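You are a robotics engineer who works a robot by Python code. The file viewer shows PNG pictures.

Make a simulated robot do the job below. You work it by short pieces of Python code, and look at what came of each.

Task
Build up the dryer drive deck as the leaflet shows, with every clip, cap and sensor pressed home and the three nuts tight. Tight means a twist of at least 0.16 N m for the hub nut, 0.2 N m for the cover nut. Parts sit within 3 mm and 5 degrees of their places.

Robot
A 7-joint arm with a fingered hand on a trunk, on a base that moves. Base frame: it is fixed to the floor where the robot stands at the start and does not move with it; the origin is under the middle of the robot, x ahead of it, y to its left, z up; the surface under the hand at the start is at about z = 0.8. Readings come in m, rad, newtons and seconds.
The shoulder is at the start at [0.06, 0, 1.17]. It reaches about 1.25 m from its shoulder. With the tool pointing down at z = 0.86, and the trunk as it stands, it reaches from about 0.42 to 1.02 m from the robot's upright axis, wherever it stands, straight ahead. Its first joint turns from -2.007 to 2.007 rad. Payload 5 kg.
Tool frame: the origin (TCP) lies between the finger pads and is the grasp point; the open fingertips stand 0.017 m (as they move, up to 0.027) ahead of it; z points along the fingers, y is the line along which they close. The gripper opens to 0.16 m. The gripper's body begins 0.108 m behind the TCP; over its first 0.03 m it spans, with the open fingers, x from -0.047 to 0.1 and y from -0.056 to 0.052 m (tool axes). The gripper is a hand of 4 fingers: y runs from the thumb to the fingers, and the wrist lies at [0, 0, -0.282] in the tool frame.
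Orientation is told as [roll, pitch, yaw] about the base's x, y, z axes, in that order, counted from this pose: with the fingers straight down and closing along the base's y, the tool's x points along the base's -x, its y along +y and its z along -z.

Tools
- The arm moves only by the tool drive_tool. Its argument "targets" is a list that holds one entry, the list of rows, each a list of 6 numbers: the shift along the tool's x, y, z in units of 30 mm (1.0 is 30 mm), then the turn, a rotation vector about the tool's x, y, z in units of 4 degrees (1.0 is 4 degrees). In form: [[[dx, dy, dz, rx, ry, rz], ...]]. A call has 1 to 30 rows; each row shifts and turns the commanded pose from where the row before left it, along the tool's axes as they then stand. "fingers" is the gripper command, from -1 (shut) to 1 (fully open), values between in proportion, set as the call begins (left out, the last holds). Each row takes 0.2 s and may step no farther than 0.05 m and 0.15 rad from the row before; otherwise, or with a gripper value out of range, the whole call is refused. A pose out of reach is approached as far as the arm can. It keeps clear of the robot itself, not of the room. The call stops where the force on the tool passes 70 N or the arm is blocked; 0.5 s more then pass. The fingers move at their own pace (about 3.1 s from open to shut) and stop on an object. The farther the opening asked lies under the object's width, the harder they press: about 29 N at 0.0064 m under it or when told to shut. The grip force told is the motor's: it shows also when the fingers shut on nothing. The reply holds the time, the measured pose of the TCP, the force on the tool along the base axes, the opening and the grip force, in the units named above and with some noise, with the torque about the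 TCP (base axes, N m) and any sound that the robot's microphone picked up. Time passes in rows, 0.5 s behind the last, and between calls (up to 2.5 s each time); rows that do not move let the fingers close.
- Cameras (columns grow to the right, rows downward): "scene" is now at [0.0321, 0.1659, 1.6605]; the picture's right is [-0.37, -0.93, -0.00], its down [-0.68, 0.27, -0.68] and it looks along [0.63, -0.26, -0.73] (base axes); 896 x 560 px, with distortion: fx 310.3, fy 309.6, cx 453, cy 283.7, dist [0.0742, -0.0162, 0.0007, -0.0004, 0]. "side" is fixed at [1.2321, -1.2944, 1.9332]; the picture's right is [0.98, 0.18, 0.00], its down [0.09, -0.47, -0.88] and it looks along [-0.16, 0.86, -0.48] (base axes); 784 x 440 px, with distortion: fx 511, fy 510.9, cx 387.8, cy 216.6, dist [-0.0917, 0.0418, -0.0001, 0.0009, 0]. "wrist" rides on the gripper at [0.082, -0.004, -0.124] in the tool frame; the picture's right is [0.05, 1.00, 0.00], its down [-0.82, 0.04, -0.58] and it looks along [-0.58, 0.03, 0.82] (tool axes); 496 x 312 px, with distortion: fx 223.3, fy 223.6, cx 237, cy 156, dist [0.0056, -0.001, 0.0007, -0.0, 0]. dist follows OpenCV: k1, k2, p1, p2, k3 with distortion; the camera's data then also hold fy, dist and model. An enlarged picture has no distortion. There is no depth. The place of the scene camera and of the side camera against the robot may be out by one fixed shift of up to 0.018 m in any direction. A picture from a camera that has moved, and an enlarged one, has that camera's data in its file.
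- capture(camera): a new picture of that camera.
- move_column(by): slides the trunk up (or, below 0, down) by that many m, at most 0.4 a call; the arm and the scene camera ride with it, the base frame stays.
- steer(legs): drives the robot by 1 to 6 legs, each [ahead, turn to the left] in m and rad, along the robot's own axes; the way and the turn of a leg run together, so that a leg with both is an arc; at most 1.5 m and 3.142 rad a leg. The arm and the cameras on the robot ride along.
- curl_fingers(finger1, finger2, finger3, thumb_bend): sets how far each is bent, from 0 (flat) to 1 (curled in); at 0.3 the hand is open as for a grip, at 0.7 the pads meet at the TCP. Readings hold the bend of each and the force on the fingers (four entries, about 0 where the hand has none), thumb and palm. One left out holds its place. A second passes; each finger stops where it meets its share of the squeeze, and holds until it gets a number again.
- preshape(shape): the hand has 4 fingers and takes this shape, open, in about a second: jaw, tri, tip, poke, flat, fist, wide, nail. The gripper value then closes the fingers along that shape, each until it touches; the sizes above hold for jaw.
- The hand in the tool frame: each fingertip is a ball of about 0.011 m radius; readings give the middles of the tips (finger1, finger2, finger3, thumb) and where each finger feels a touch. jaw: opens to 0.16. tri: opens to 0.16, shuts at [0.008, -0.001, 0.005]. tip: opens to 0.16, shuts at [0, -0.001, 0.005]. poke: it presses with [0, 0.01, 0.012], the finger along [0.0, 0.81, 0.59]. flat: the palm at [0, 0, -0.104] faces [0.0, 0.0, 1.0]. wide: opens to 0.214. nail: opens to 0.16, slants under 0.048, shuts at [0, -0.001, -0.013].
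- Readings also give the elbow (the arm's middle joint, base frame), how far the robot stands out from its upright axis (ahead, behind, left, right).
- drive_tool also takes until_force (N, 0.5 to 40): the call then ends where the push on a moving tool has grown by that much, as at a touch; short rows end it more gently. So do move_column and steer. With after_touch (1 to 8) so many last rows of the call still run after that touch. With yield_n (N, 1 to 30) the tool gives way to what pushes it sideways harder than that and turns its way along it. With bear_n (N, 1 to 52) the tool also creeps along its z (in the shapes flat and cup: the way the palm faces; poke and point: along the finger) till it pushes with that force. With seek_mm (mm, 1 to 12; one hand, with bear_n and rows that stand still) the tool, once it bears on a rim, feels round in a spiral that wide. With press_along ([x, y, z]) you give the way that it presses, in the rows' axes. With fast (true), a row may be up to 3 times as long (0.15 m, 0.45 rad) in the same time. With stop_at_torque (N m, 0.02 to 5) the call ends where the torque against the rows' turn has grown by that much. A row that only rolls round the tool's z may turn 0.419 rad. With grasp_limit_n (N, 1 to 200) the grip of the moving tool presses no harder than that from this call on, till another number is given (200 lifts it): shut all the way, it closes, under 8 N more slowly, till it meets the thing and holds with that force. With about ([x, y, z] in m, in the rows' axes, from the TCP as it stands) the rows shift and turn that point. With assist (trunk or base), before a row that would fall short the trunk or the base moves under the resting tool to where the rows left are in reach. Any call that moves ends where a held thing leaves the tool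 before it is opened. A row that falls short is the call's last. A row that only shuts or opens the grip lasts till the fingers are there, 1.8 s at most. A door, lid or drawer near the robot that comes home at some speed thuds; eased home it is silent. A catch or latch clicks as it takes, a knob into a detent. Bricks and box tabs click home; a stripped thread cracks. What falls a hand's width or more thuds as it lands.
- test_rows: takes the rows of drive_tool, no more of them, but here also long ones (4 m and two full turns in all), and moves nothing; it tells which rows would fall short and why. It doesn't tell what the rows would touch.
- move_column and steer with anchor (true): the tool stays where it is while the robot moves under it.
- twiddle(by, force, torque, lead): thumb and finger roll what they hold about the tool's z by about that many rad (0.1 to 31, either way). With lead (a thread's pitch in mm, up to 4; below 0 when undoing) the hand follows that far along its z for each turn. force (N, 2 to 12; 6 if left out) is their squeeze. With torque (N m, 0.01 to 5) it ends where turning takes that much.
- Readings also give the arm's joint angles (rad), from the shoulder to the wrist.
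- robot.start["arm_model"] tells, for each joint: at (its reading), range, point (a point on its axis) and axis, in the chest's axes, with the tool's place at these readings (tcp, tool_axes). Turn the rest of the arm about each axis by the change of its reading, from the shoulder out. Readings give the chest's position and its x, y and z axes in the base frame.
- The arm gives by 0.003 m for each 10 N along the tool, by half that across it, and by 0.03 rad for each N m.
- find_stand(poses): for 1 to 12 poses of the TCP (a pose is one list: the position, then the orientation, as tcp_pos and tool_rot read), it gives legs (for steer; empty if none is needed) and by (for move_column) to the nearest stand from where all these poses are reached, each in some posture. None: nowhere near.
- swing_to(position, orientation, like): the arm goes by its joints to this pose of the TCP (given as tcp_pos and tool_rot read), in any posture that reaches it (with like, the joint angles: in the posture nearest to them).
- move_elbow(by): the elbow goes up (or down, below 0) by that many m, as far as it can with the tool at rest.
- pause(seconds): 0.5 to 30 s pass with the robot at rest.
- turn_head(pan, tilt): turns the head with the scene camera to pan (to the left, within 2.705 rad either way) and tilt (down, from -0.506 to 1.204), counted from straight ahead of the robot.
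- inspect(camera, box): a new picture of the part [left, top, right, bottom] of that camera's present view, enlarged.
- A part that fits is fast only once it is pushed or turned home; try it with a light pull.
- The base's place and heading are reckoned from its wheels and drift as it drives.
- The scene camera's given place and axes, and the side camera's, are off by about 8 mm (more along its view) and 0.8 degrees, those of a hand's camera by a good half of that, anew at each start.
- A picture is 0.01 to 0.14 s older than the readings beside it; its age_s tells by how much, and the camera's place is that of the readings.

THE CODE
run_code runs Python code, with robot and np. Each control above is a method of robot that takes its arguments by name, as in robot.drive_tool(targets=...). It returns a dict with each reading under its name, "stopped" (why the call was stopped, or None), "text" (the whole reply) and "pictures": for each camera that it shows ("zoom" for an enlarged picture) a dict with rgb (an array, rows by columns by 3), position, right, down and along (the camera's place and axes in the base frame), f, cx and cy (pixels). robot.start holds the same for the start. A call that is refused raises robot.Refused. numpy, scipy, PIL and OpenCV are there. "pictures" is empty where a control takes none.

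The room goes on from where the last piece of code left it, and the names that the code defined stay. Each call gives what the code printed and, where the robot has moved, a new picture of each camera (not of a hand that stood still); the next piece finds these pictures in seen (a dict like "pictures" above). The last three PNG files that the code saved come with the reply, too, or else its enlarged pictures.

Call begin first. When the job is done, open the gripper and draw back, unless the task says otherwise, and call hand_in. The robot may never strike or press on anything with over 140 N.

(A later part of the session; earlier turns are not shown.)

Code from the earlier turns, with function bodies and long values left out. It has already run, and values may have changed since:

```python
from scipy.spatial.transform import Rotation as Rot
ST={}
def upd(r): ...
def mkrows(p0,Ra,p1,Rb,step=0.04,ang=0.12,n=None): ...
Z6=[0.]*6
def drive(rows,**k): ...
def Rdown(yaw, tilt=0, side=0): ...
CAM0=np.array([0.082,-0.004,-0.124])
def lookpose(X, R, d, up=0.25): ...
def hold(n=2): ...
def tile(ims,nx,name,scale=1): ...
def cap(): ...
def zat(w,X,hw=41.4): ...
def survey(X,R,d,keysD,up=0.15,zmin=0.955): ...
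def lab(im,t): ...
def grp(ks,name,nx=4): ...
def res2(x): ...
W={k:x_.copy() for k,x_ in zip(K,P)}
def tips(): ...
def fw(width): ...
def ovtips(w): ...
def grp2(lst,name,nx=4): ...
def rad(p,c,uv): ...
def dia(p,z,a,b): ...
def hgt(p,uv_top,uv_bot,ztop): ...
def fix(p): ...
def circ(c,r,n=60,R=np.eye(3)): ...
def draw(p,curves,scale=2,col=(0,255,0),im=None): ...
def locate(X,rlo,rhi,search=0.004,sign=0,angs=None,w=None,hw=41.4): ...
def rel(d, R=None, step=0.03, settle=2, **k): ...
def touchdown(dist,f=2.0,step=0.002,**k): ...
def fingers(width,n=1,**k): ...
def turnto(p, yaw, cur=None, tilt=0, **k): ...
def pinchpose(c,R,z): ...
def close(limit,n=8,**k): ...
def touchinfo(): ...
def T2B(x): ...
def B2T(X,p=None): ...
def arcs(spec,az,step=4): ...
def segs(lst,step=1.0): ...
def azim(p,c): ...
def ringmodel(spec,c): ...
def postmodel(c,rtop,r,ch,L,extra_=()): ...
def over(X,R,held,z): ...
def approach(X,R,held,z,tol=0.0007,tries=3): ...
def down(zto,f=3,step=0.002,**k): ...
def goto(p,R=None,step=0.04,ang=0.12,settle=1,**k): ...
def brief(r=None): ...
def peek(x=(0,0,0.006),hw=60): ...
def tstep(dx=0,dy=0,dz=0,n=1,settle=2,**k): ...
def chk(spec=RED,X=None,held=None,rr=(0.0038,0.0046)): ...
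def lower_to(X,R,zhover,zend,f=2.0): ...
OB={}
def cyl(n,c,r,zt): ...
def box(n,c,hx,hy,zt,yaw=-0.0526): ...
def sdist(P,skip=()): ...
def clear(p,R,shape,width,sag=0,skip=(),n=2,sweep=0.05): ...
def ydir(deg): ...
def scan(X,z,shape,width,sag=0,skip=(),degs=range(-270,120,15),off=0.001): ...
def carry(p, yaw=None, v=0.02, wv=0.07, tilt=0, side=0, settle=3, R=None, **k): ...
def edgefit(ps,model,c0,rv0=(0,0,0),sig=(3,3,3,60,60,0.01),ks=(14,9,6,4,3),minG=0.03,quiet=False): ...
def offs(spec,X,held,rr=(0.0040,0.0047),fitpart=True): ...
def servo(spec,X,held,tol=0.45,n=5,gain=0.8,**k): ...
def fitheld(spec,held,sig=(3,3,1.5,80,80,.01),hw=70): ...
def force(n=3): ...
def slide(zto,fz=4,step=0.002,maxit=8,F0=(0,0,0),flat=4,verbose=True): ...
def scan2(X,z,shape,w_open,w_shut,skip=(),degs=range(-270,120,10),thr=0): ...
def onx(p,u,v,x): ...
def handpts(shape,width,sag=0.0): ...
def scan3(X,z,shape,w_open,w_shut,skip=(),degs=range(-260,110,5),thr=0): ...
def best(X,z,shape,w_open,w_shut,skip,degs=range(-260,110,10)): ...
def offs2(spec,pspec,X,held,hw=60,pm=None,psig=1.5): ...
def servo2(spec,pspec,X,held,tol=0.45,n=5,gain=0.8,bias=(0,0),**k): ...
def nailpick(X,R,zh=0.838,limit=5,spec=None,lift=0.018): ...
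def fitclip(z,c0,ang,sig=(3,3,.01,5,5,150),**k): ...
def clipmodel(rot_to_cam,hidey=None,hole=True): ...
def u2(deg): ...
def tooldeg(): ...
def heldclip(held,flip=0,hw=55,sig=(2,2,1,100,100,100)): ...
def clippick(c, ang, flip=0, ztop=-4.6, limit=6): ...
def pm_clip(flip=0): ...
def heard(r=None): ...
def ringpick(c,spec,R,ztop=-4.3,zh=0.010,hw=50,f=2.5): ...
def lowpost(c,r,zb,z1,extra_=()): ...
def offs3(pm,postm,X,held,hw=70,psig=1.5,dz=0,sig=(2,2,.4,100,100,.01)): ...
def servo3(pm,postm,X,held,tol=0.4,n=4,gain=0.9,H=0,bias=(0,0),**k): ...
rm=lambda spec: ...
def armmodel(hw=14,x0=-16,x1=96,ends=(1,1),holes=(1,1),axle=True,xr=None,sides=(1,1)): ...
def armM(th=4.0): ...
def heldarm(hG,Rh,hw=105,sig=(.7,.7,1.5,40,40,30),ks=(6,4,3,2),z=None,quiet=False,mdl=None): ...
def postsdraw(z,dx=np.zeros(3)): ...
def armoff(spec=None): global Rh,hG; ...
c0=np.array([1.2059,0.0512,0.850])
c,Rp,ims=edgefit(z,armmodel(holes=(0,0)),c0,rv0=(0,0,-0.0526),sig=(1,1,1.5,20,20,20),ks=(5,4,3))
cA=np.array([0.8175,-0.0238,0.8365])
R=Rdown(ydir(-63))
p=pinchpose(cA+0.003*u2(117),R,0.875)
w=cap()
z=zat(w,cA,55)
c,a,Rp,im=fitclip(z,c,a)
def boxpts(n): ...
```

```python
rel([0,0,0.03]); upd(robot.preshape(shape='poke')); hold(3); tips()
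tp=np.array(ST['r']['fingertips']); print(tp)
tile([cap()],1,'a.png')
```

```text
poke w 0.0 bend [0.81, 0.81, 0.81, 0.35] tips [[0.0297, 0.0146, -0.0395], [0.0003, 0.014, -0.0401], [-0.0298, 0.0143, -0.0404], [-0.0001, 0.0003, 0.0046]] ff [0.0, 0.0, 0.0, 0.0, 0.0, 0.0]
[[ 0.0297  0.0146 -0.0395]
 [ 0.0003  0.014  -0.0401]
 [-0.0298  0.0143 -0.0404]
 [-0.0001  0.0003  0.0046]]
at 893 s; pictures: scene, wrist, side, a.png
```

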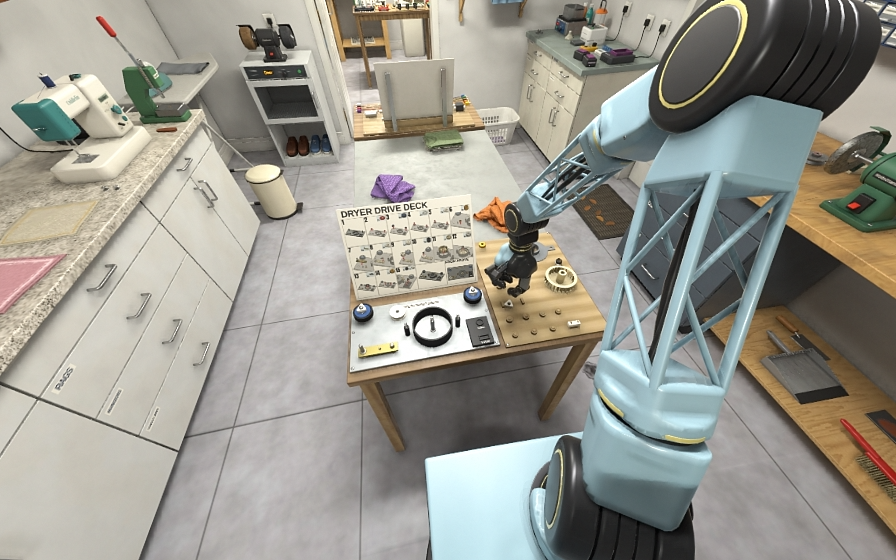

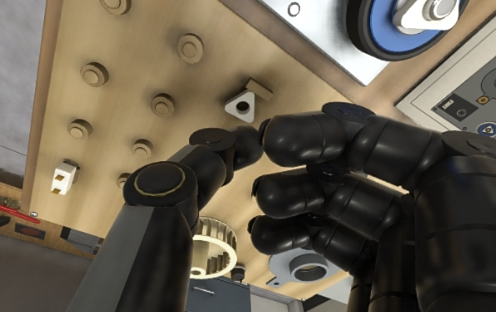

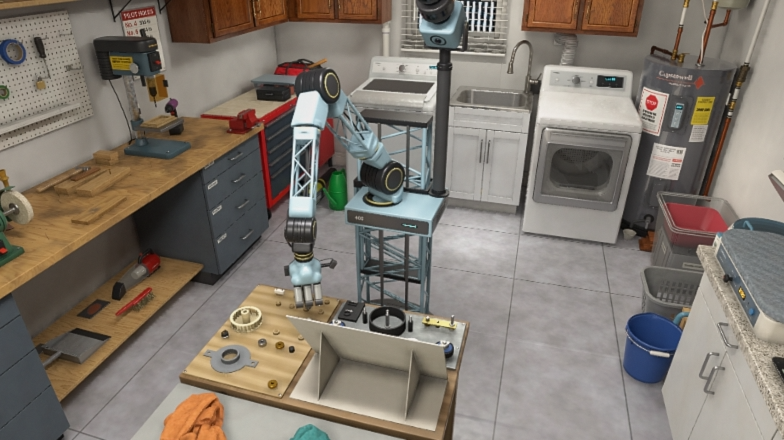

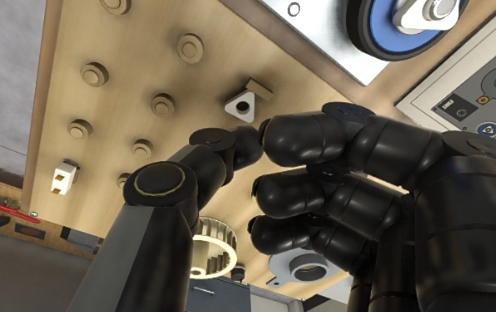

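```python
approach(c,R,np.array([0,0.0003,0.0046]),0.860)
r=down(0.848,2,step=0.001); touchinfo()
dB=np.array([-0.010,-0.006,0]); dT=ST['R'].T@dB; n=8
r=drive([Z6]*2+[[dT[0]/0.03/n,dT[1]/0.03/n,0,0,0,0]]*n+[Z6]*2,bear_n=3,press_along=[0,0,1]); brief(); touchinfo()
rel([0,0,0.03],step=0.006,settle=2)
upd(robot.preshape(shape='nail')); fingers(0.026,9,grasp_limit_n=6)
c1=c+dB; w=cap(); z=zat(w,c1,55)
c,a,Rp,im=fitclip(z,c1,120,sig=(4,4,.01,5,5,200)); c,a,Rp,im=fitclip(z,c,a); tile([im],1,'a.png')
```

```text
approach err mm [ 0.3 -0.5  0.8]
t 898.1 p [ 0.8171 -0.0239  0.8537] rot [ 0.003  0.    -2.674] F [-0.5  0.2  0.3] T [-0.02 -0.01 -0.01] w 0.0 g 0.1 stop stopped in row 9: the force on the tool changed by as much as was asked; the commanded pos
['touch: [-, -, -, [-0.0005, 0.0052, 0.0181]]']
t 900.6 p [ 0.8072 -0.0301  0.8558] rot [ 0.001  0.005 -2.673] F [-0.1 -0.4  2.6] T [ 0.    0.02 -0.01] w 0.0 g 0.2 stop 
['touch: [-, -, -, [-0.0034, 0.0042, 0.0194]]']
clip [ 0.8069 -0.0297  0.8365] d [-1.1 -0.2 -0. ] apex 120.8 tilt deg [ 0. -0.]
clip [ 0.8069 -0.0297  0.8365] d [-0. -0. -0.] apex 120.8 tilt deg [ 0. -0.]
at 908 s; pictures: scene, wrist, side, a.png
```

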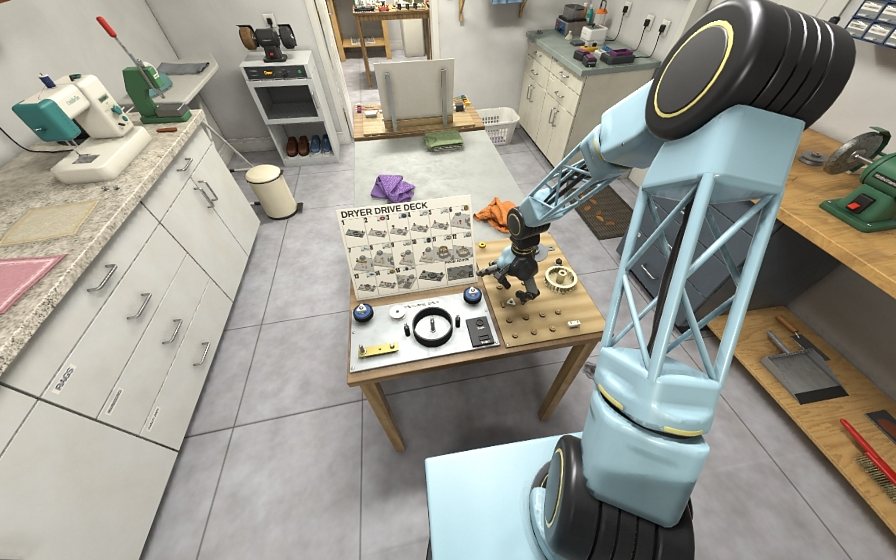

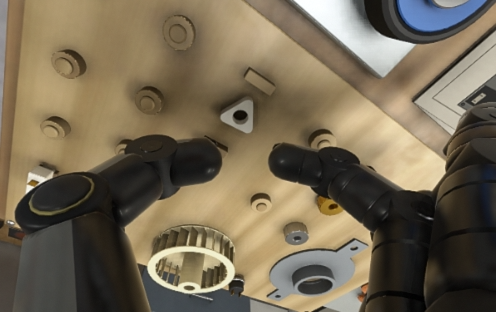

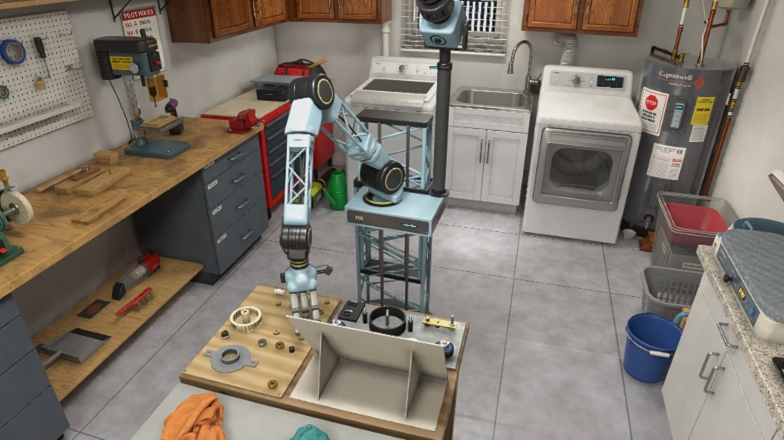

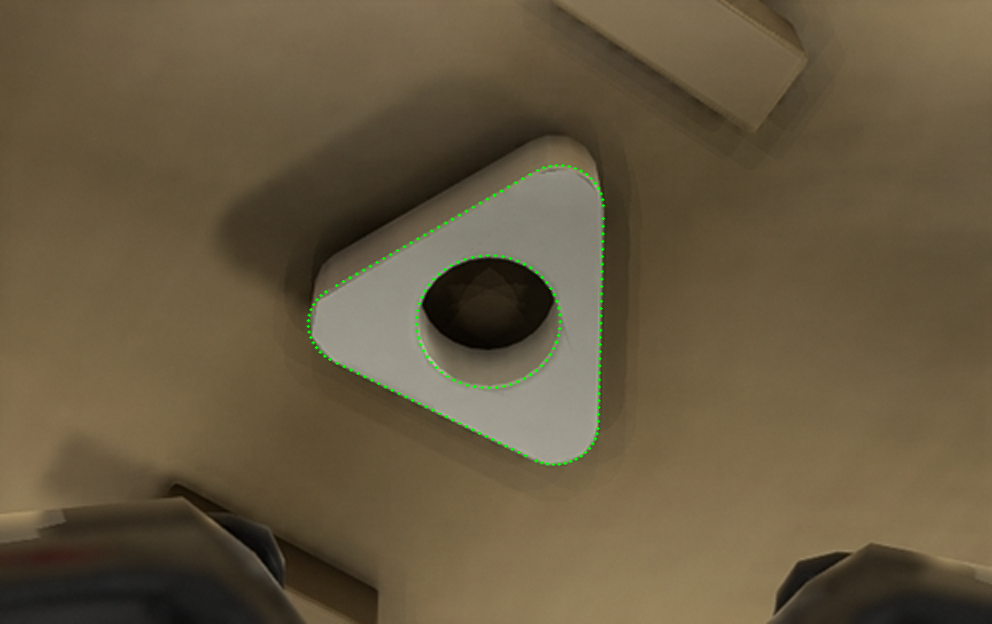

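```python
cyl('clipA',c,0.017,0.8365); R=Rdown(ydir(a-180)); p=pinchpose(c+0.003*u2(a),R,0.832)
print(clear(p,R,'nail',0.026,0,('clipA',),4),clear(p,R,'nail',0.015,0.45,('clipA',),4,0),clear(p,R,'nail',0.015,1.0,('clipA',),4,0))
h,im=clippick(c,a,180,ztop=-4.3); brief(); tile([im],1,'a.png')
```

```text
[(6.9, 'ped3', 1), (8.0, 'blkA', 0), (8.3, 'blkB', 1), (15.0, 'cap', 2)] [(6.5, 'pedR1', 2), (8.8, 'blkA', 0), (9.1, 'blkB', 1), (10.7, 'ped3', 1)] [(-10.1, 'pedR1', 2), (8.8, 'blkA', 0), (9.1, 'blkB', 1), (10.7, 'ped3', 1)]
t 911.5 p [ 0.805  -0.0276  0.8331] rot [-0.001 -0.002 -2.603] F [0.7 0.1 0.1] T [ 0.   -0.02  0.01] w 0.0266 g 0.0 stop 
[]
err [-0.9  0.4]
clip [ 0.8063 -0.0286  0.8364] d [-0.5  1.4 -0.2] apex 120.7 tilt deg [-0. -0.]
  held [ 0.8   1.39 -3.08] rel apex -0.1 n [-0.002 -0.001]
   z by reading -3.3
clip [ 0.8071 -0.029   0.8352] d [-0.3 -0.9  1.3] apex 120.8 tilt deg [ 0. -0.]
  held [ 0.14  1.98 -4.33] rel apex -0.1 n [-0.002 -0.001]
   z by reading -5.9
t 912.9 p [ 0.8066 -0.0275  0.8306] rot [-0.001 -0.002 -2.603] F [-0.1  0.1  0.3] T [-0.02  0.02  0.02] w 0.0266 g 0.1 stop
at 913 s; pictures: scene, wrist, side, a.png
```

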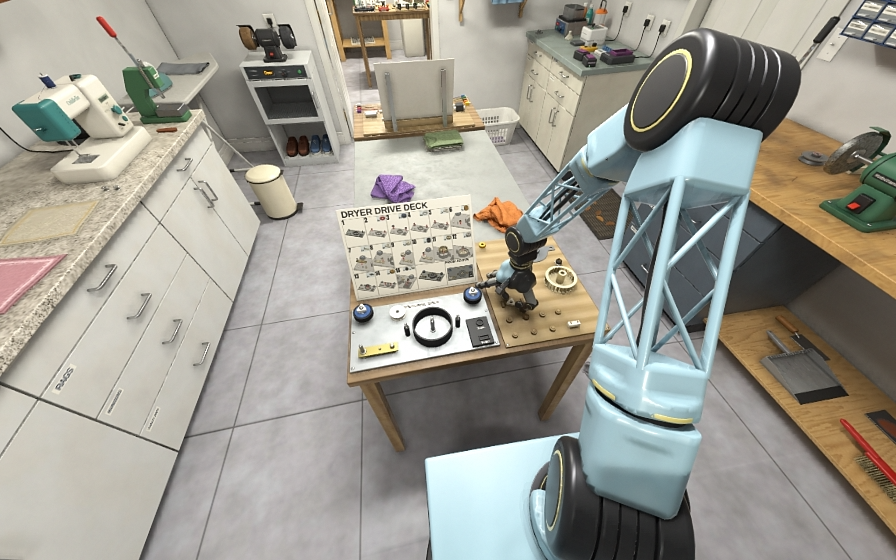

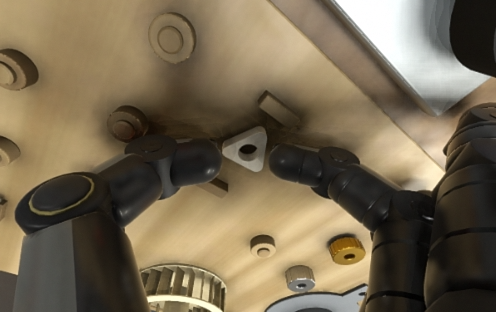

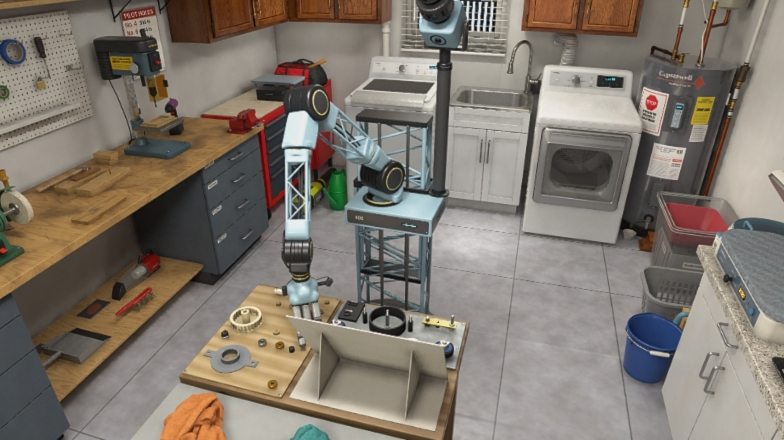

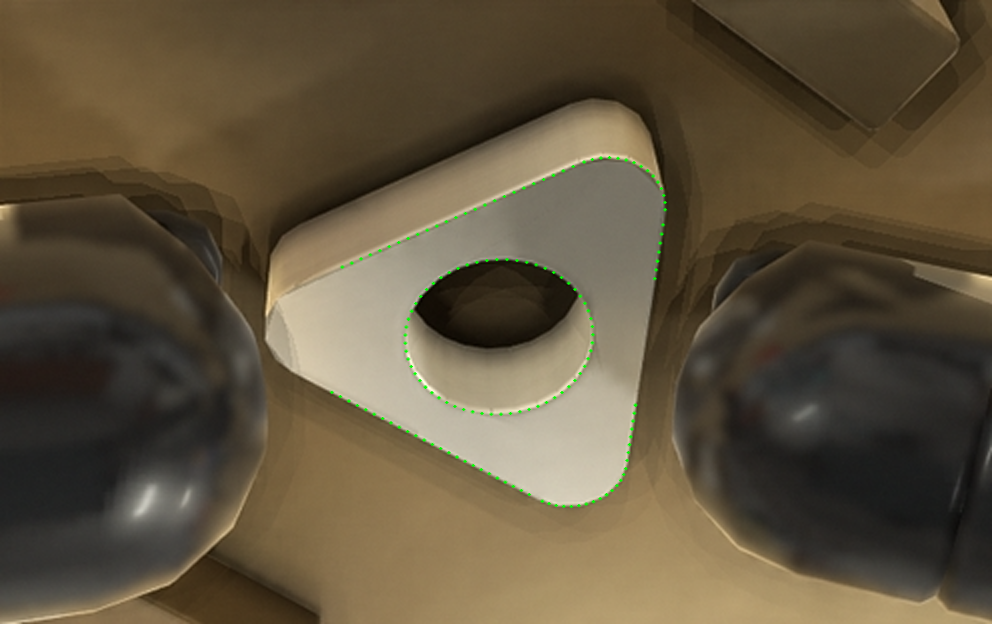

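```python
close(3,9); brief(); tips(); touchinfo()
h0,ra,n1,im0=heldclip(h,180)
carry(ST['p']+[0,0,0.005],v=0.002); h1,ra,n1,im1=heldclip(h0,180); upd(robot.pause(seconds=2)); h1,ra,n1,im2=heldclip(h1,180); tips(); touchinfo()
tile([im0,im2],1,'a.png')
```

```text
t 915.5 p [ 0.8044 -0.0281  0.8331] rot [ 0.008  0.    -2.604] F [ 0.2 -1.3  1.7] T [-0.23 -0.19 -0.1 ] w 0.016 g 2.4 stop 
nail w 0.016 bend [0.11, 0.71, 0.11, 0.56] tips [[0.0298, 0.1147, -0.0065], [0.0001, 0.0175, -0.0102], [-0.0297, 0.1122, -0.0041], [0.0009, -0.022, -0.0145]] ff [2.3, 2.8, 0.5, 0.0, 2.6, 0.1]
['touch: [[0.0307, 0.1109, 0.0018], [0.0011, 0.0111, -0.0025], [-0.0303, 0.1115, 0.0056], [0.0001, -0.015, -0.0021]]']
clip [ 0.8057 -0.0294  0.8374] d [-0.1  0.4  0. ] apex 120.5 tilt deg [-0.7  0.4]
  held [ 0.25  1.59 -4.35] rel apex -0.3 n [-0.007 -0.005]
clip [ 0.8062 -0.03    0.8397] d [0. 0. 0.] apex 120.7 tilt deg [-0.7  0.2]
  held [ 0.26  1.59 -4.36] rel apex -0.3 n [-0.007 -0.006]
clip [ 0.8061 -0.0301  0.8397] d [-0. -0. -0.] apex 120.7 tilt deg [-0.7  0.2]
  held [ 0.26  1.6  -4.36] rel apex -0.3 n [-0.007 -0.005]
nail w 0.016 bend [0.13, 0.71, 0.12, 0.56] tips [[0.0307, 0.1117, -0.0056], [0.0001, 0.0175, -0.0102], [-0.0299, 0.1109, -0.0035], [0.0009, -0.022, -0.0145]] ff [1.0, 2.9, 0.0, 0.0, 2.8, 0.0]
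['touch: [[0.0304, 0.1102, 0.0046], [0.0002, 0.0113, -0.0021], -, [0.0004, -0.0145, -0.0025]]']
at 919 s; pictures: scene, wrist, side, a.png
```

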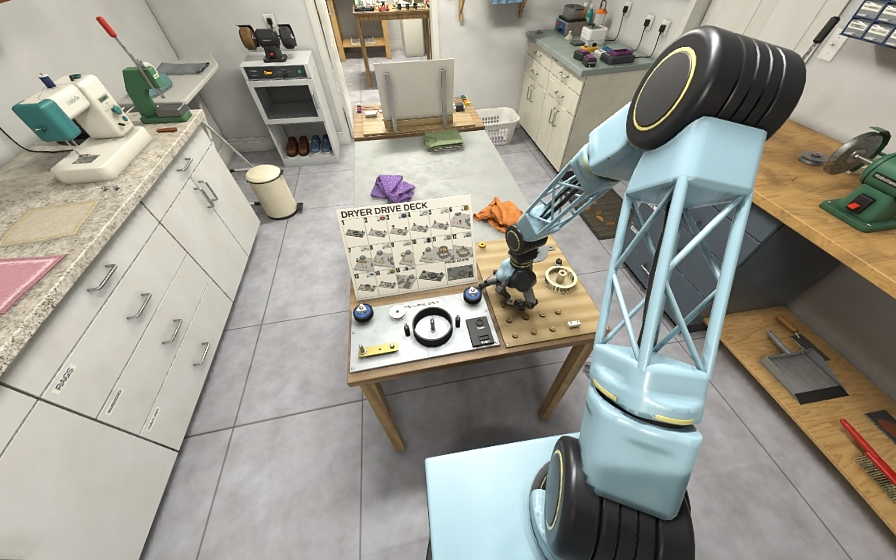

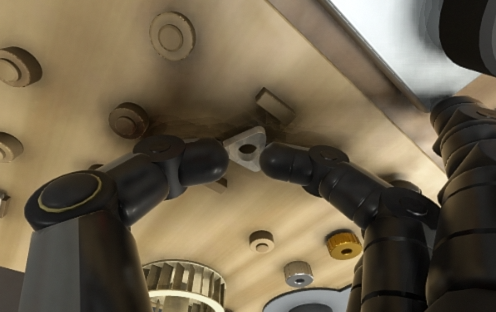

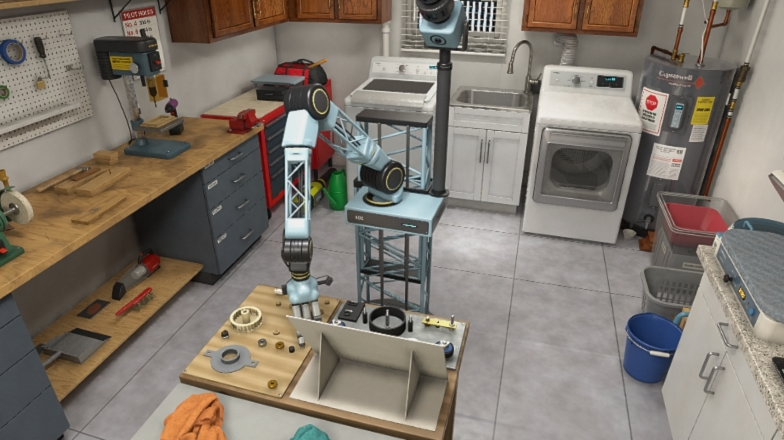

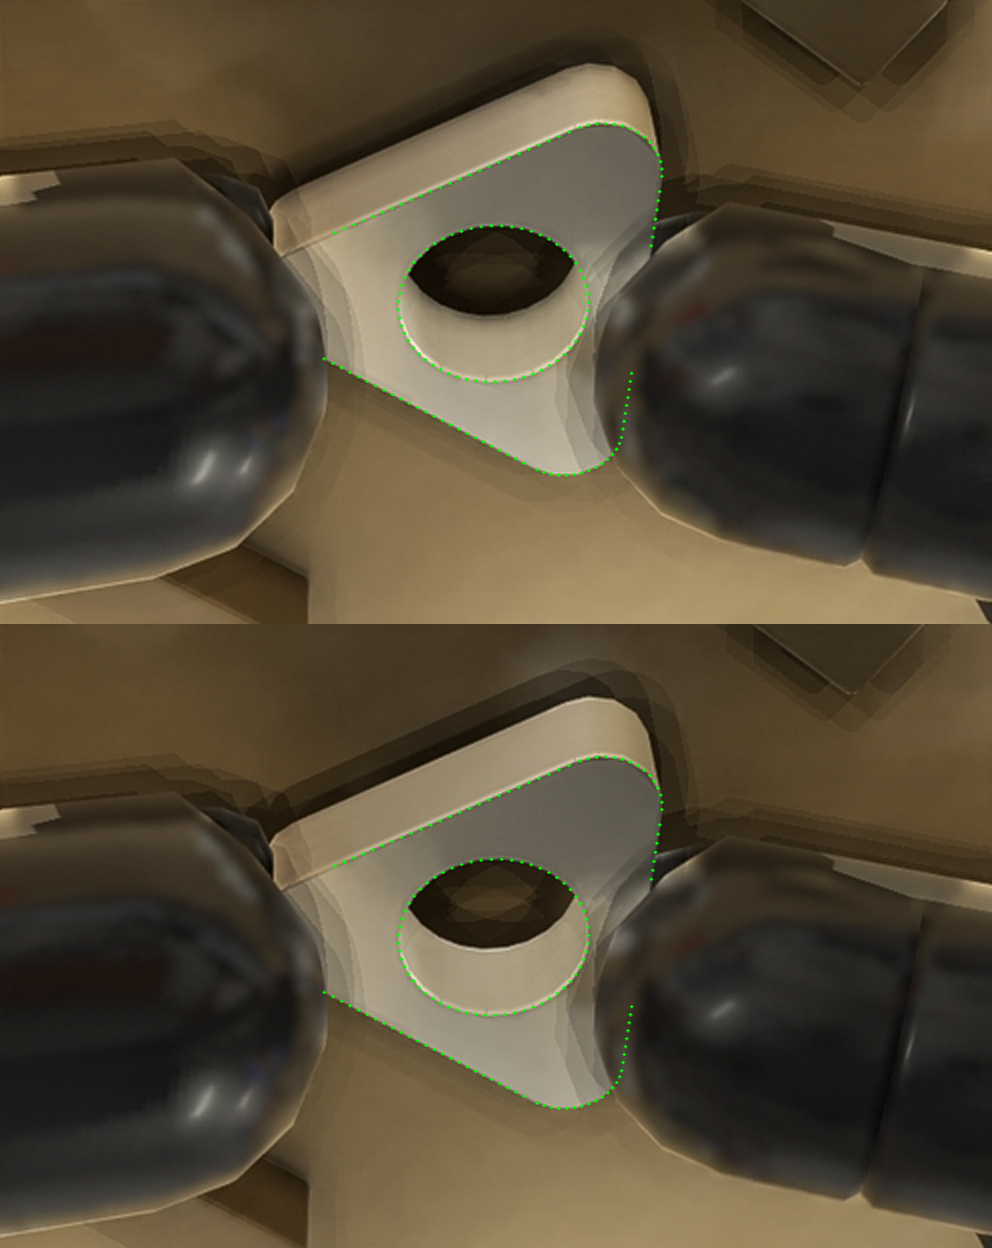

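```python
HELD=h1.copy(); del OB['clipA']
carry(ST['p']+[-0.003,0.003,0.03],v=0.005); close(5,3); h,ra,n1,im=heldclip(HELD,180)
carry([0.82,0.02,0.945],v=0.012); h,ra,n1,im=heldclip(h,180); HELD=h.copy()
R=Rdown(ydir(87)); X=W['piv'].copy()
carry(over(X,R,HELD,0.945),ydir(87),v=0.02); h,ra,n1,im=heldclip(h,180); HELD=h.copy()
carry(over(X,R,HELD,0.88),v=0.008); h,ra,n1,im=heldclip(h,180); HELD=h.copy()
approach(X,R,HELD,0.871)
PV2=[(4.5,0,140,220),(6,-1.5,140,220),(6.2,-14.3,-60,60)]
d,im=offs2(None,PV2,X,HELD,hw=60,pm=pm_clip(180)); tile([im],1,'a.png')
```

```text
clip [ 0.8048 -0.0287  0.8702] d [ 0.5 -0.6 -0.2] apex 120.8 tilt deg [ 0.4 -2.1]
  held [ 0.37  2.33 -4.13] rel apex -0.1 n [-0.013  0.034]
clip [0.821  0.0206 0.9489] d [-0. -0. -0.] apex 120.9 tilt deg [ 0.4 -2. ]
  held [ 0.32  2.33 -4.1 ] rel apex 0.0 n [-0.012  0.032]
clip [1.2049 0.0498 0.9492] d [-0.2 -1.4 -0. ] apex 267.0 tilt deg [-0.2 -0.8]
  held [ 0.46  0.95 -4.05] rel apex -0.2 n [ 0.005 -0.016]
clip [1.2077 0.0519 0.8828] d [-0.1  0.2 -0. ] apex 266.8 tilt deg [-0.   0.3]
  held [ 0.53  1.13 -4.  ] rel apex -0.3 n [0.002 0.003]
approach err mm [-0.5 -0.4  0.4]
  off [ 0.48 -0.44 10.73] part [ 0.5  1.2 -4. ] n [ 0.009 -0.008] post [-0.8 -0.4]
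at 945 s; pictures: scene, wrist, side, a.png
```

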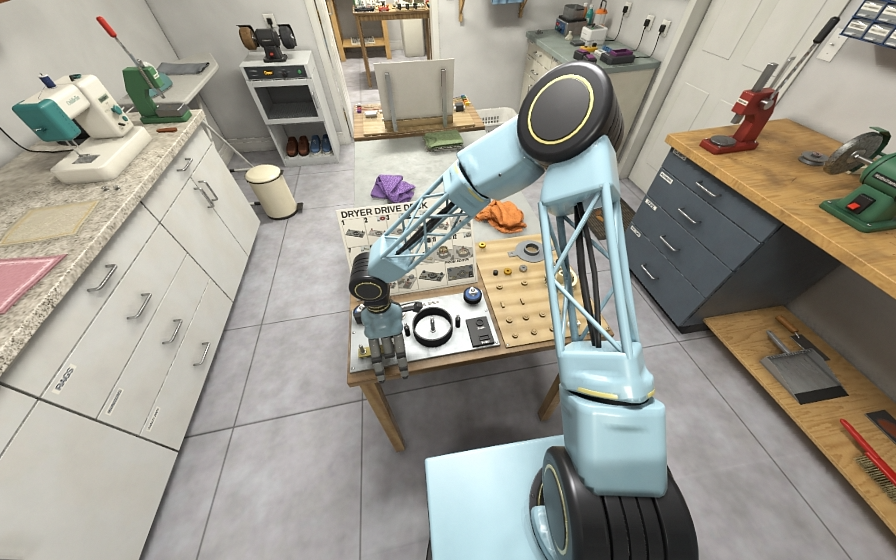

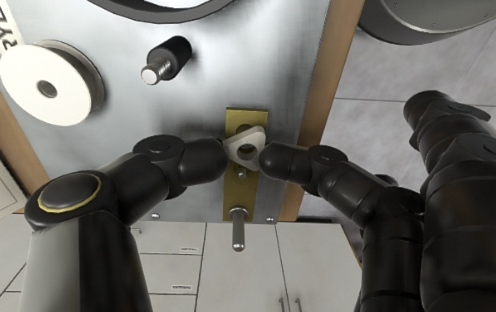

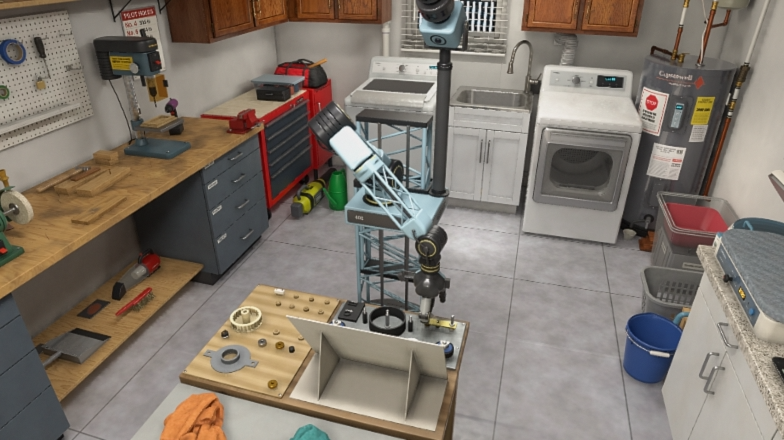

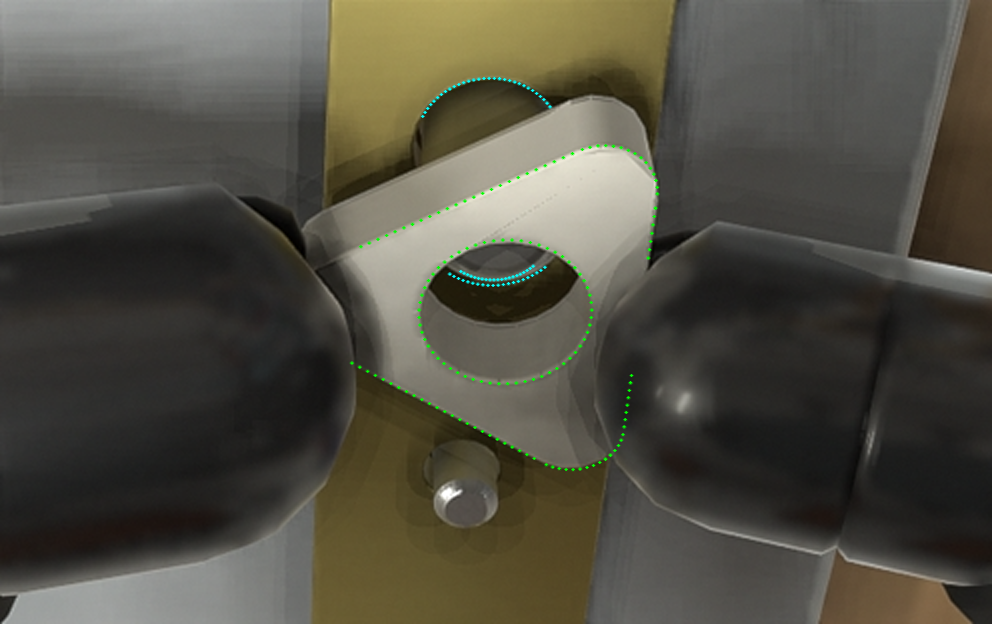

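```python
tstep(0.6,-0.2,1.2,settle=3)
PV3=[(4.3,0,120,240),(5.9,-1.6,130,230),(6.2,-14.3,-60,50)]
im=servo2(None,PV3,X,HELD,hw=50,pm=pm_clip(180),tol=0.45,n=2)
r=down(0.859,2.5,step=0.001); print(heard())
if ST['p'][2]>0.864:
    print(force()); im=servo2(None,PV3,X,HELD,hw=50,pm=pm_clip(180),tol=0.4,n=3)
    r=down(0.859,3,step=0.001); print(heard())
h,ra,n1,im2=heldclip(HELD,180,hw=50); tile([im,im2],1,'a.png'); print(force())
```

```text
off [-0.89  0.78 10.32] part [ 0.5  1.2 -4. ] n [ 0.01  -0.007] post [-0.4  0.4]
  off [-0.66 -0.13 10.34] part [ 0.5  1.2 -4. ] n [ 0.011 -0.01 ] post [-0.7  0.2]
t 950.4 p [1.2076 0.0496 0.8618] rot [-0.003  0.    -0.05 ] F [-0.1  0.1 -0.5] T [-0.03  0.01  0.  ] w 0.0148 g 4.8 stop stopped in row 10: the force on the tool changed by as much as was asked; the commanded po
[]
clip [1.2064 0.051  0.8659] d [-0.2  0.1  0.1] apex 267.2 tilt deg [2.5 0.5]
  held [ 0.75  1.26 -4.07] rel apex 0.0 n [-0.044  0.007]
[-1.   0.9 -1.1]
at 951 s; pictures: scene, wrist, side, a.png
```

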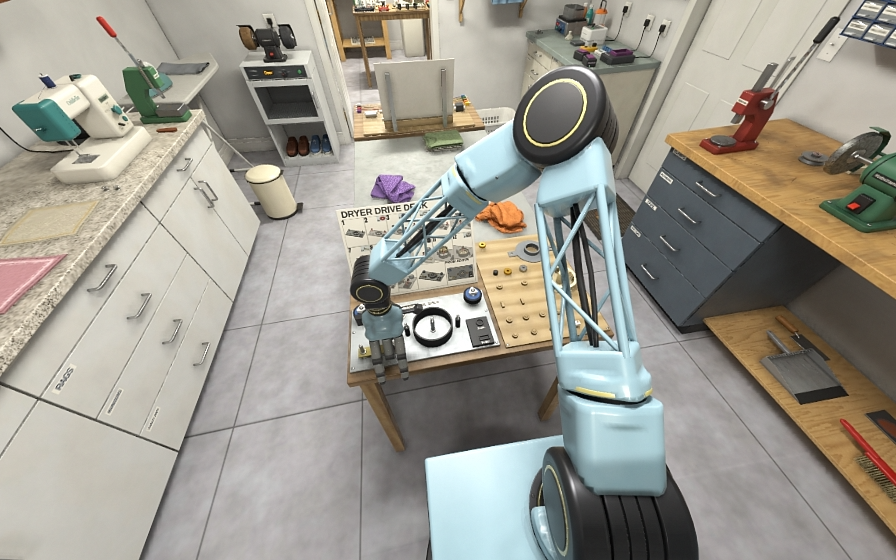

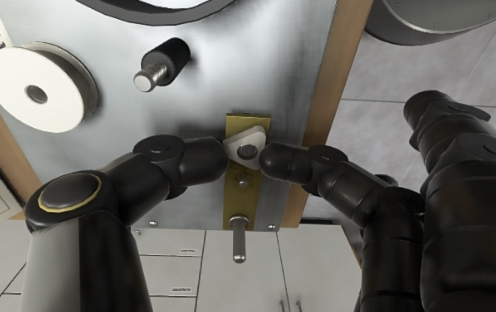

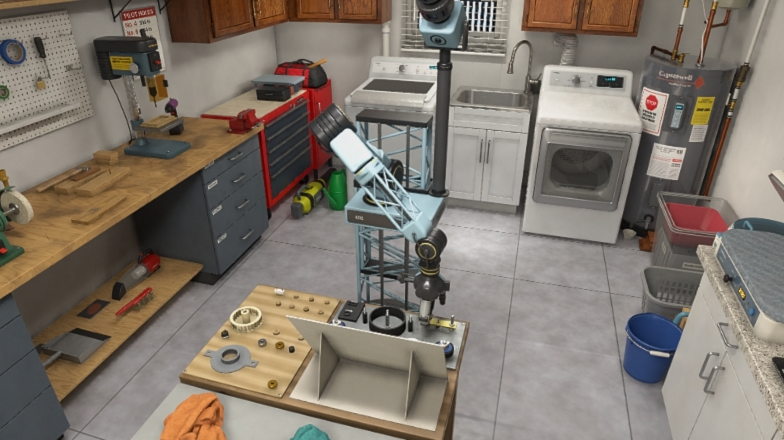

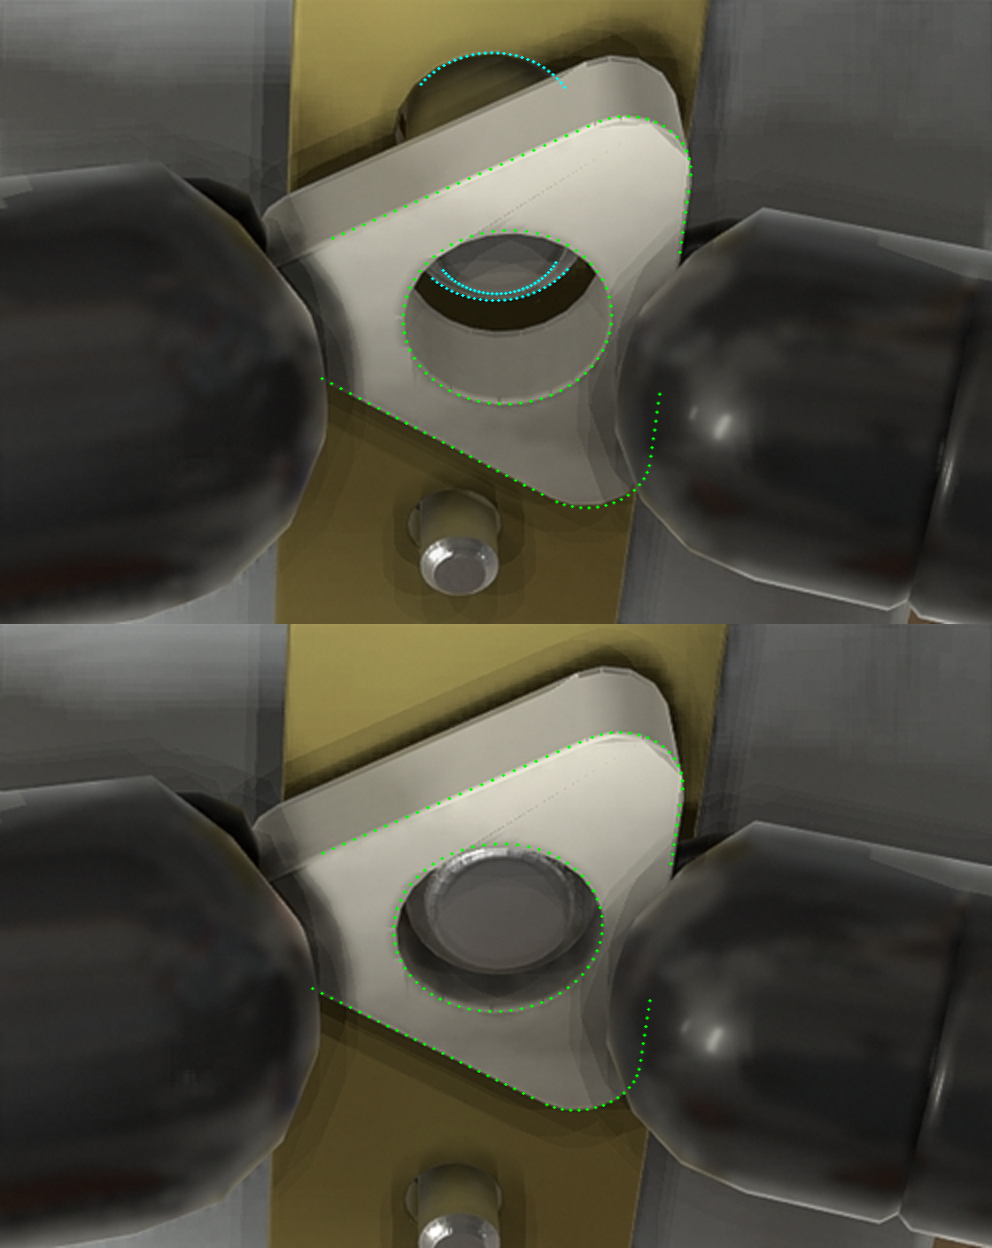

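```python
tstep(0.7,0.3,0,settle=2)
r=down(0.850,5,step=0.001); hs=heard(); print(force())
if not hs:
    r=down(0.849,6,step=0.001); hs=heard(); print(force())
print(hs)
if hs:
    r=goto(ST['p']+[0,0,0.0025],None,step=0.001,settle=2); brief(); print(force())
z=peek(HELD,50); tile([z],1,'a.png',2)
```

```text
t 954.1 p [1.2061 0.0493 0.8561] rot [-0.003  0.    -0.05 ] F [-2.2 -0.7  2.3] T [ 0.01 -0.01 -0.01] w 0.015 g 4.9 stop stopped in row 9: the force on the tool changed by as much as was asked; the commanded pos
   SOUND ['heard: snap']
[-0.7 -0.4  2. ]
['heard: snap']
t 955.9 p [1.2061 0.0495 0.8564] rot [-0.003  0.    -0.05 ] F [-1.   0.1 -2.9] T [-0.02 -0.01  0.  ] w 0.0144 g 5.1 stop 
[-0.5 -0.4 -2.6]
at 957 s; pictures: scene, wrist, side, a.png
```

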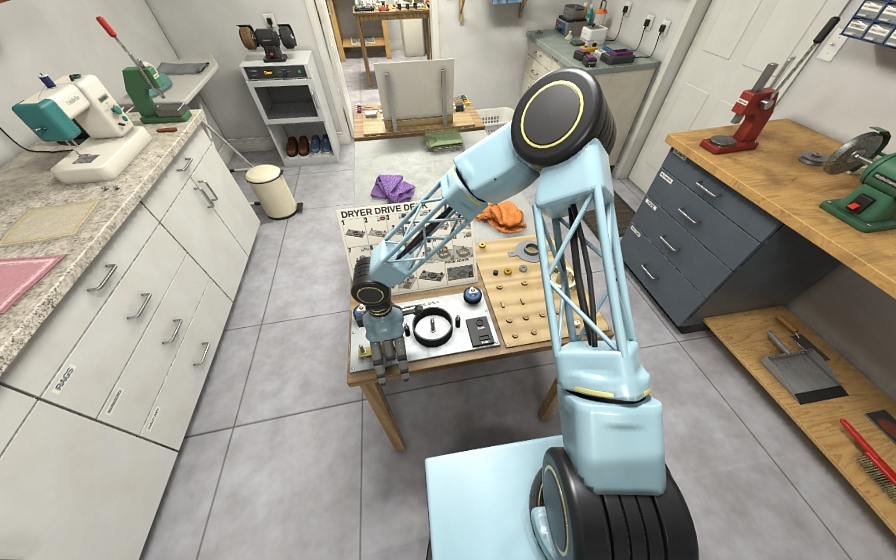

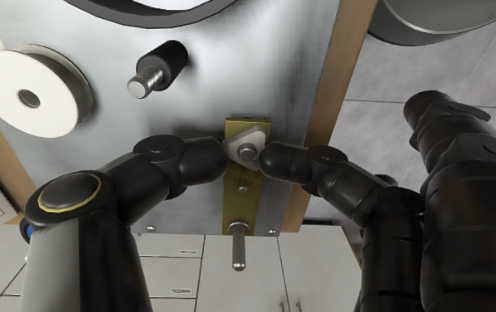

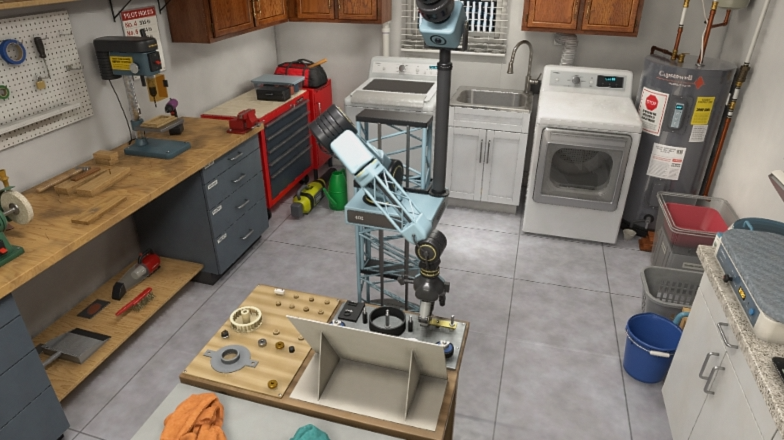

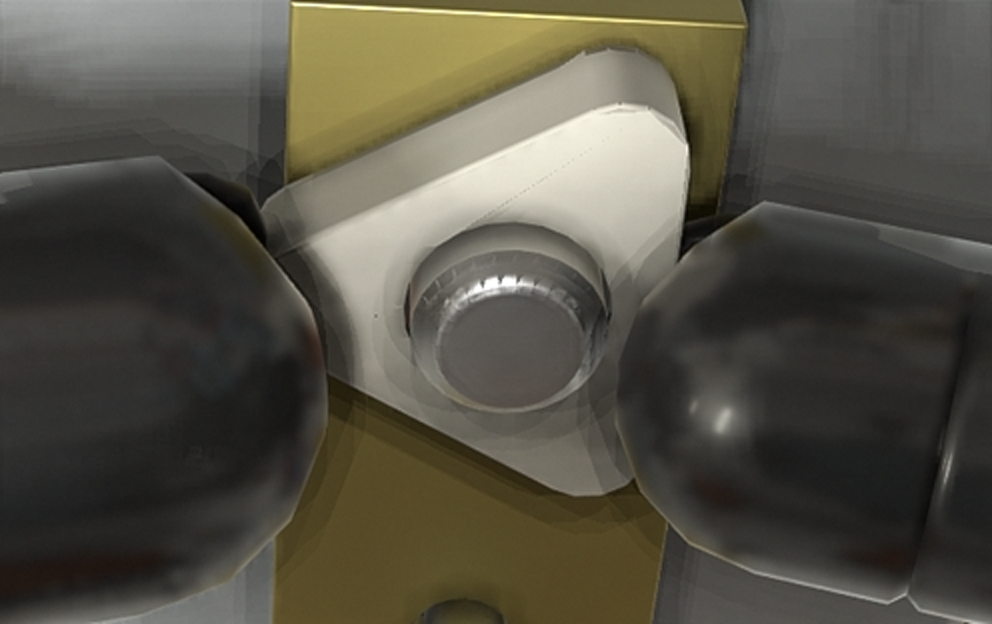

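```python
r=down(0.850,9,step=0.0007); print(force())
fingers(0.030,6); rel([0,0,0.025],step=0.008,settle=3)
w=cap(); z=zat(w,W['piv']-[0,0,0.006],45)
c,a,Rp,im=fitclip(z,np.array([W['piv'][0],W['piv'][1],0.859]),267,hole=False,sig=(.4,.4,3,30,30,100))
cp,_,ims=edgefit(z,postmodel(W['piv'],4.3,6,1.6,3),W['piv'],sig=(.4,.4,3,1,1,.01),ks=(6,4,3))
print('post above clip',(cp-c)*1e3)
cyl('clP',W['piv'],0.016,0.86); tile([im,ims[0]],1,'a.png')
```

```text
t 958.8 p [1.2061 0.049  0.8557] rot [-0.002  0.    -0.05 ] F [-1.2 -0.5  1.6] T [ 0.07 -0.05 -0.01] w 0.016 g 5.2 stop stopped in row 8: the force on the tool changed by as much as was asked; the commanded pos
[-0.6 -1.3  1.7]
clip [1.2056 0.0512 0.8607] d [-0.3 -0.   1.7] apex 267.3 tilt deg [-0.9 -0.1]
fit c [1.206  0.0513 0.8647] d [0.06 0.06 0.22] rot deg [-0.  0.  0.] inl 0.73
post above clip [0.3454 0.0719 3.9769]
at 963 s; pictures: scene, wrist, side, a.png
```

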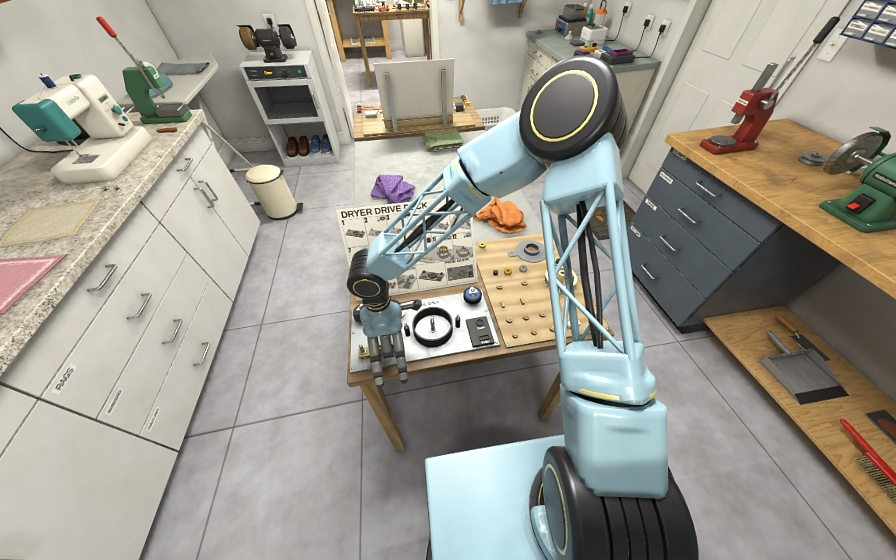

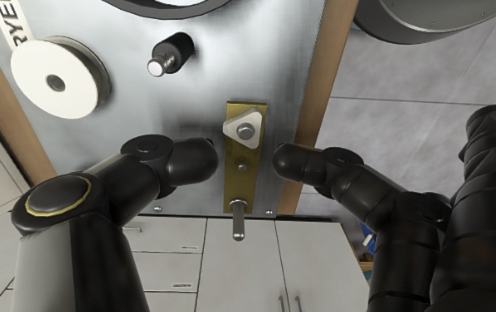

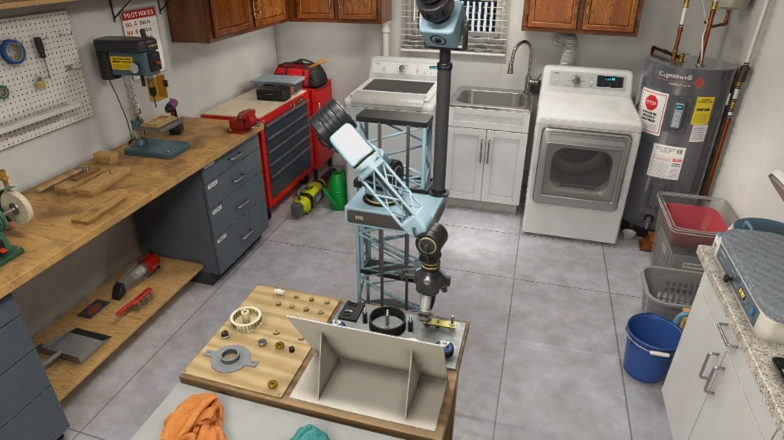

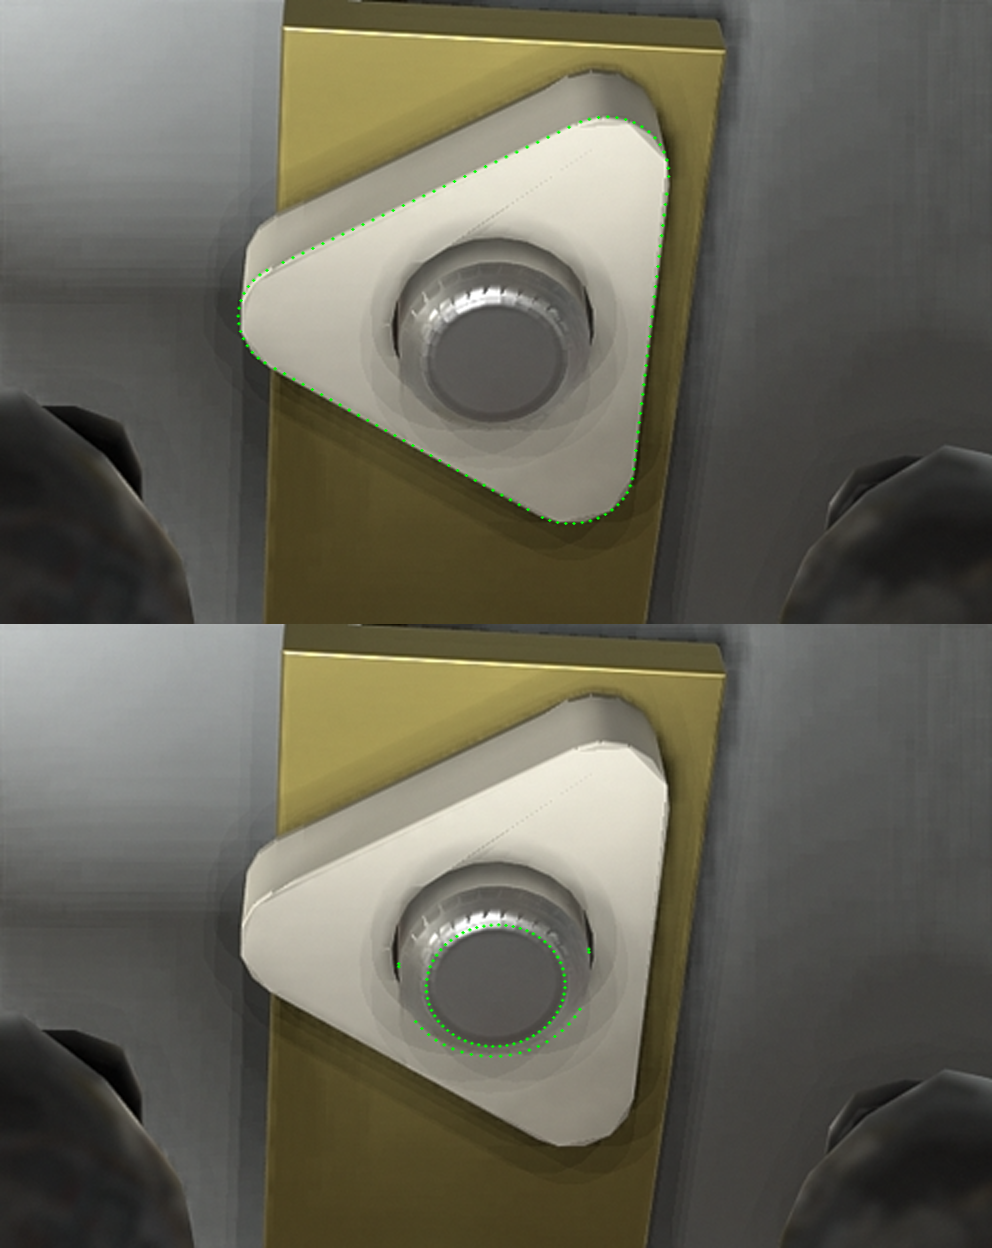

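```python
goto([1.2,0.06,0.97],None); turnto([1.2,0.08,0.97],ydir(-3))
Xl=np.array([1.215,0.051,0.853]); Rl=Rdown(ydir(-3),np.radians(52)); pl=lookpose(Xl,Rl,0.18,0.25); print(pl,clear(pl,Rl,'nail',0.03,0,(),3,0), pl+Rl@CAM0, pl+Rl@[0,0,-0.282])
t=robot.test_rows(targets=[mkrows(ST['p'],ST['R'],pl,Rl)]); print(t['text'][:600])
```

```text
[1.2168 0.0748 0.894 ] [(35.7, 'clP', 1), (35.8, 'ax2', 0), (37.8, 'piv', 1)] [1.2206 0.223  0.9057] [1.2284 0.2967 1.0676]
every row is in reach
fingertips at the last pose, as now bent (base frame): [[1.343, 0.1, 0.88], [1.244, 0.083, 0.901], [1.342, 0.063, 0.927], [1.19, 0.088, 0.903]]
at 968 s; pictures: scene, wrist, side
```

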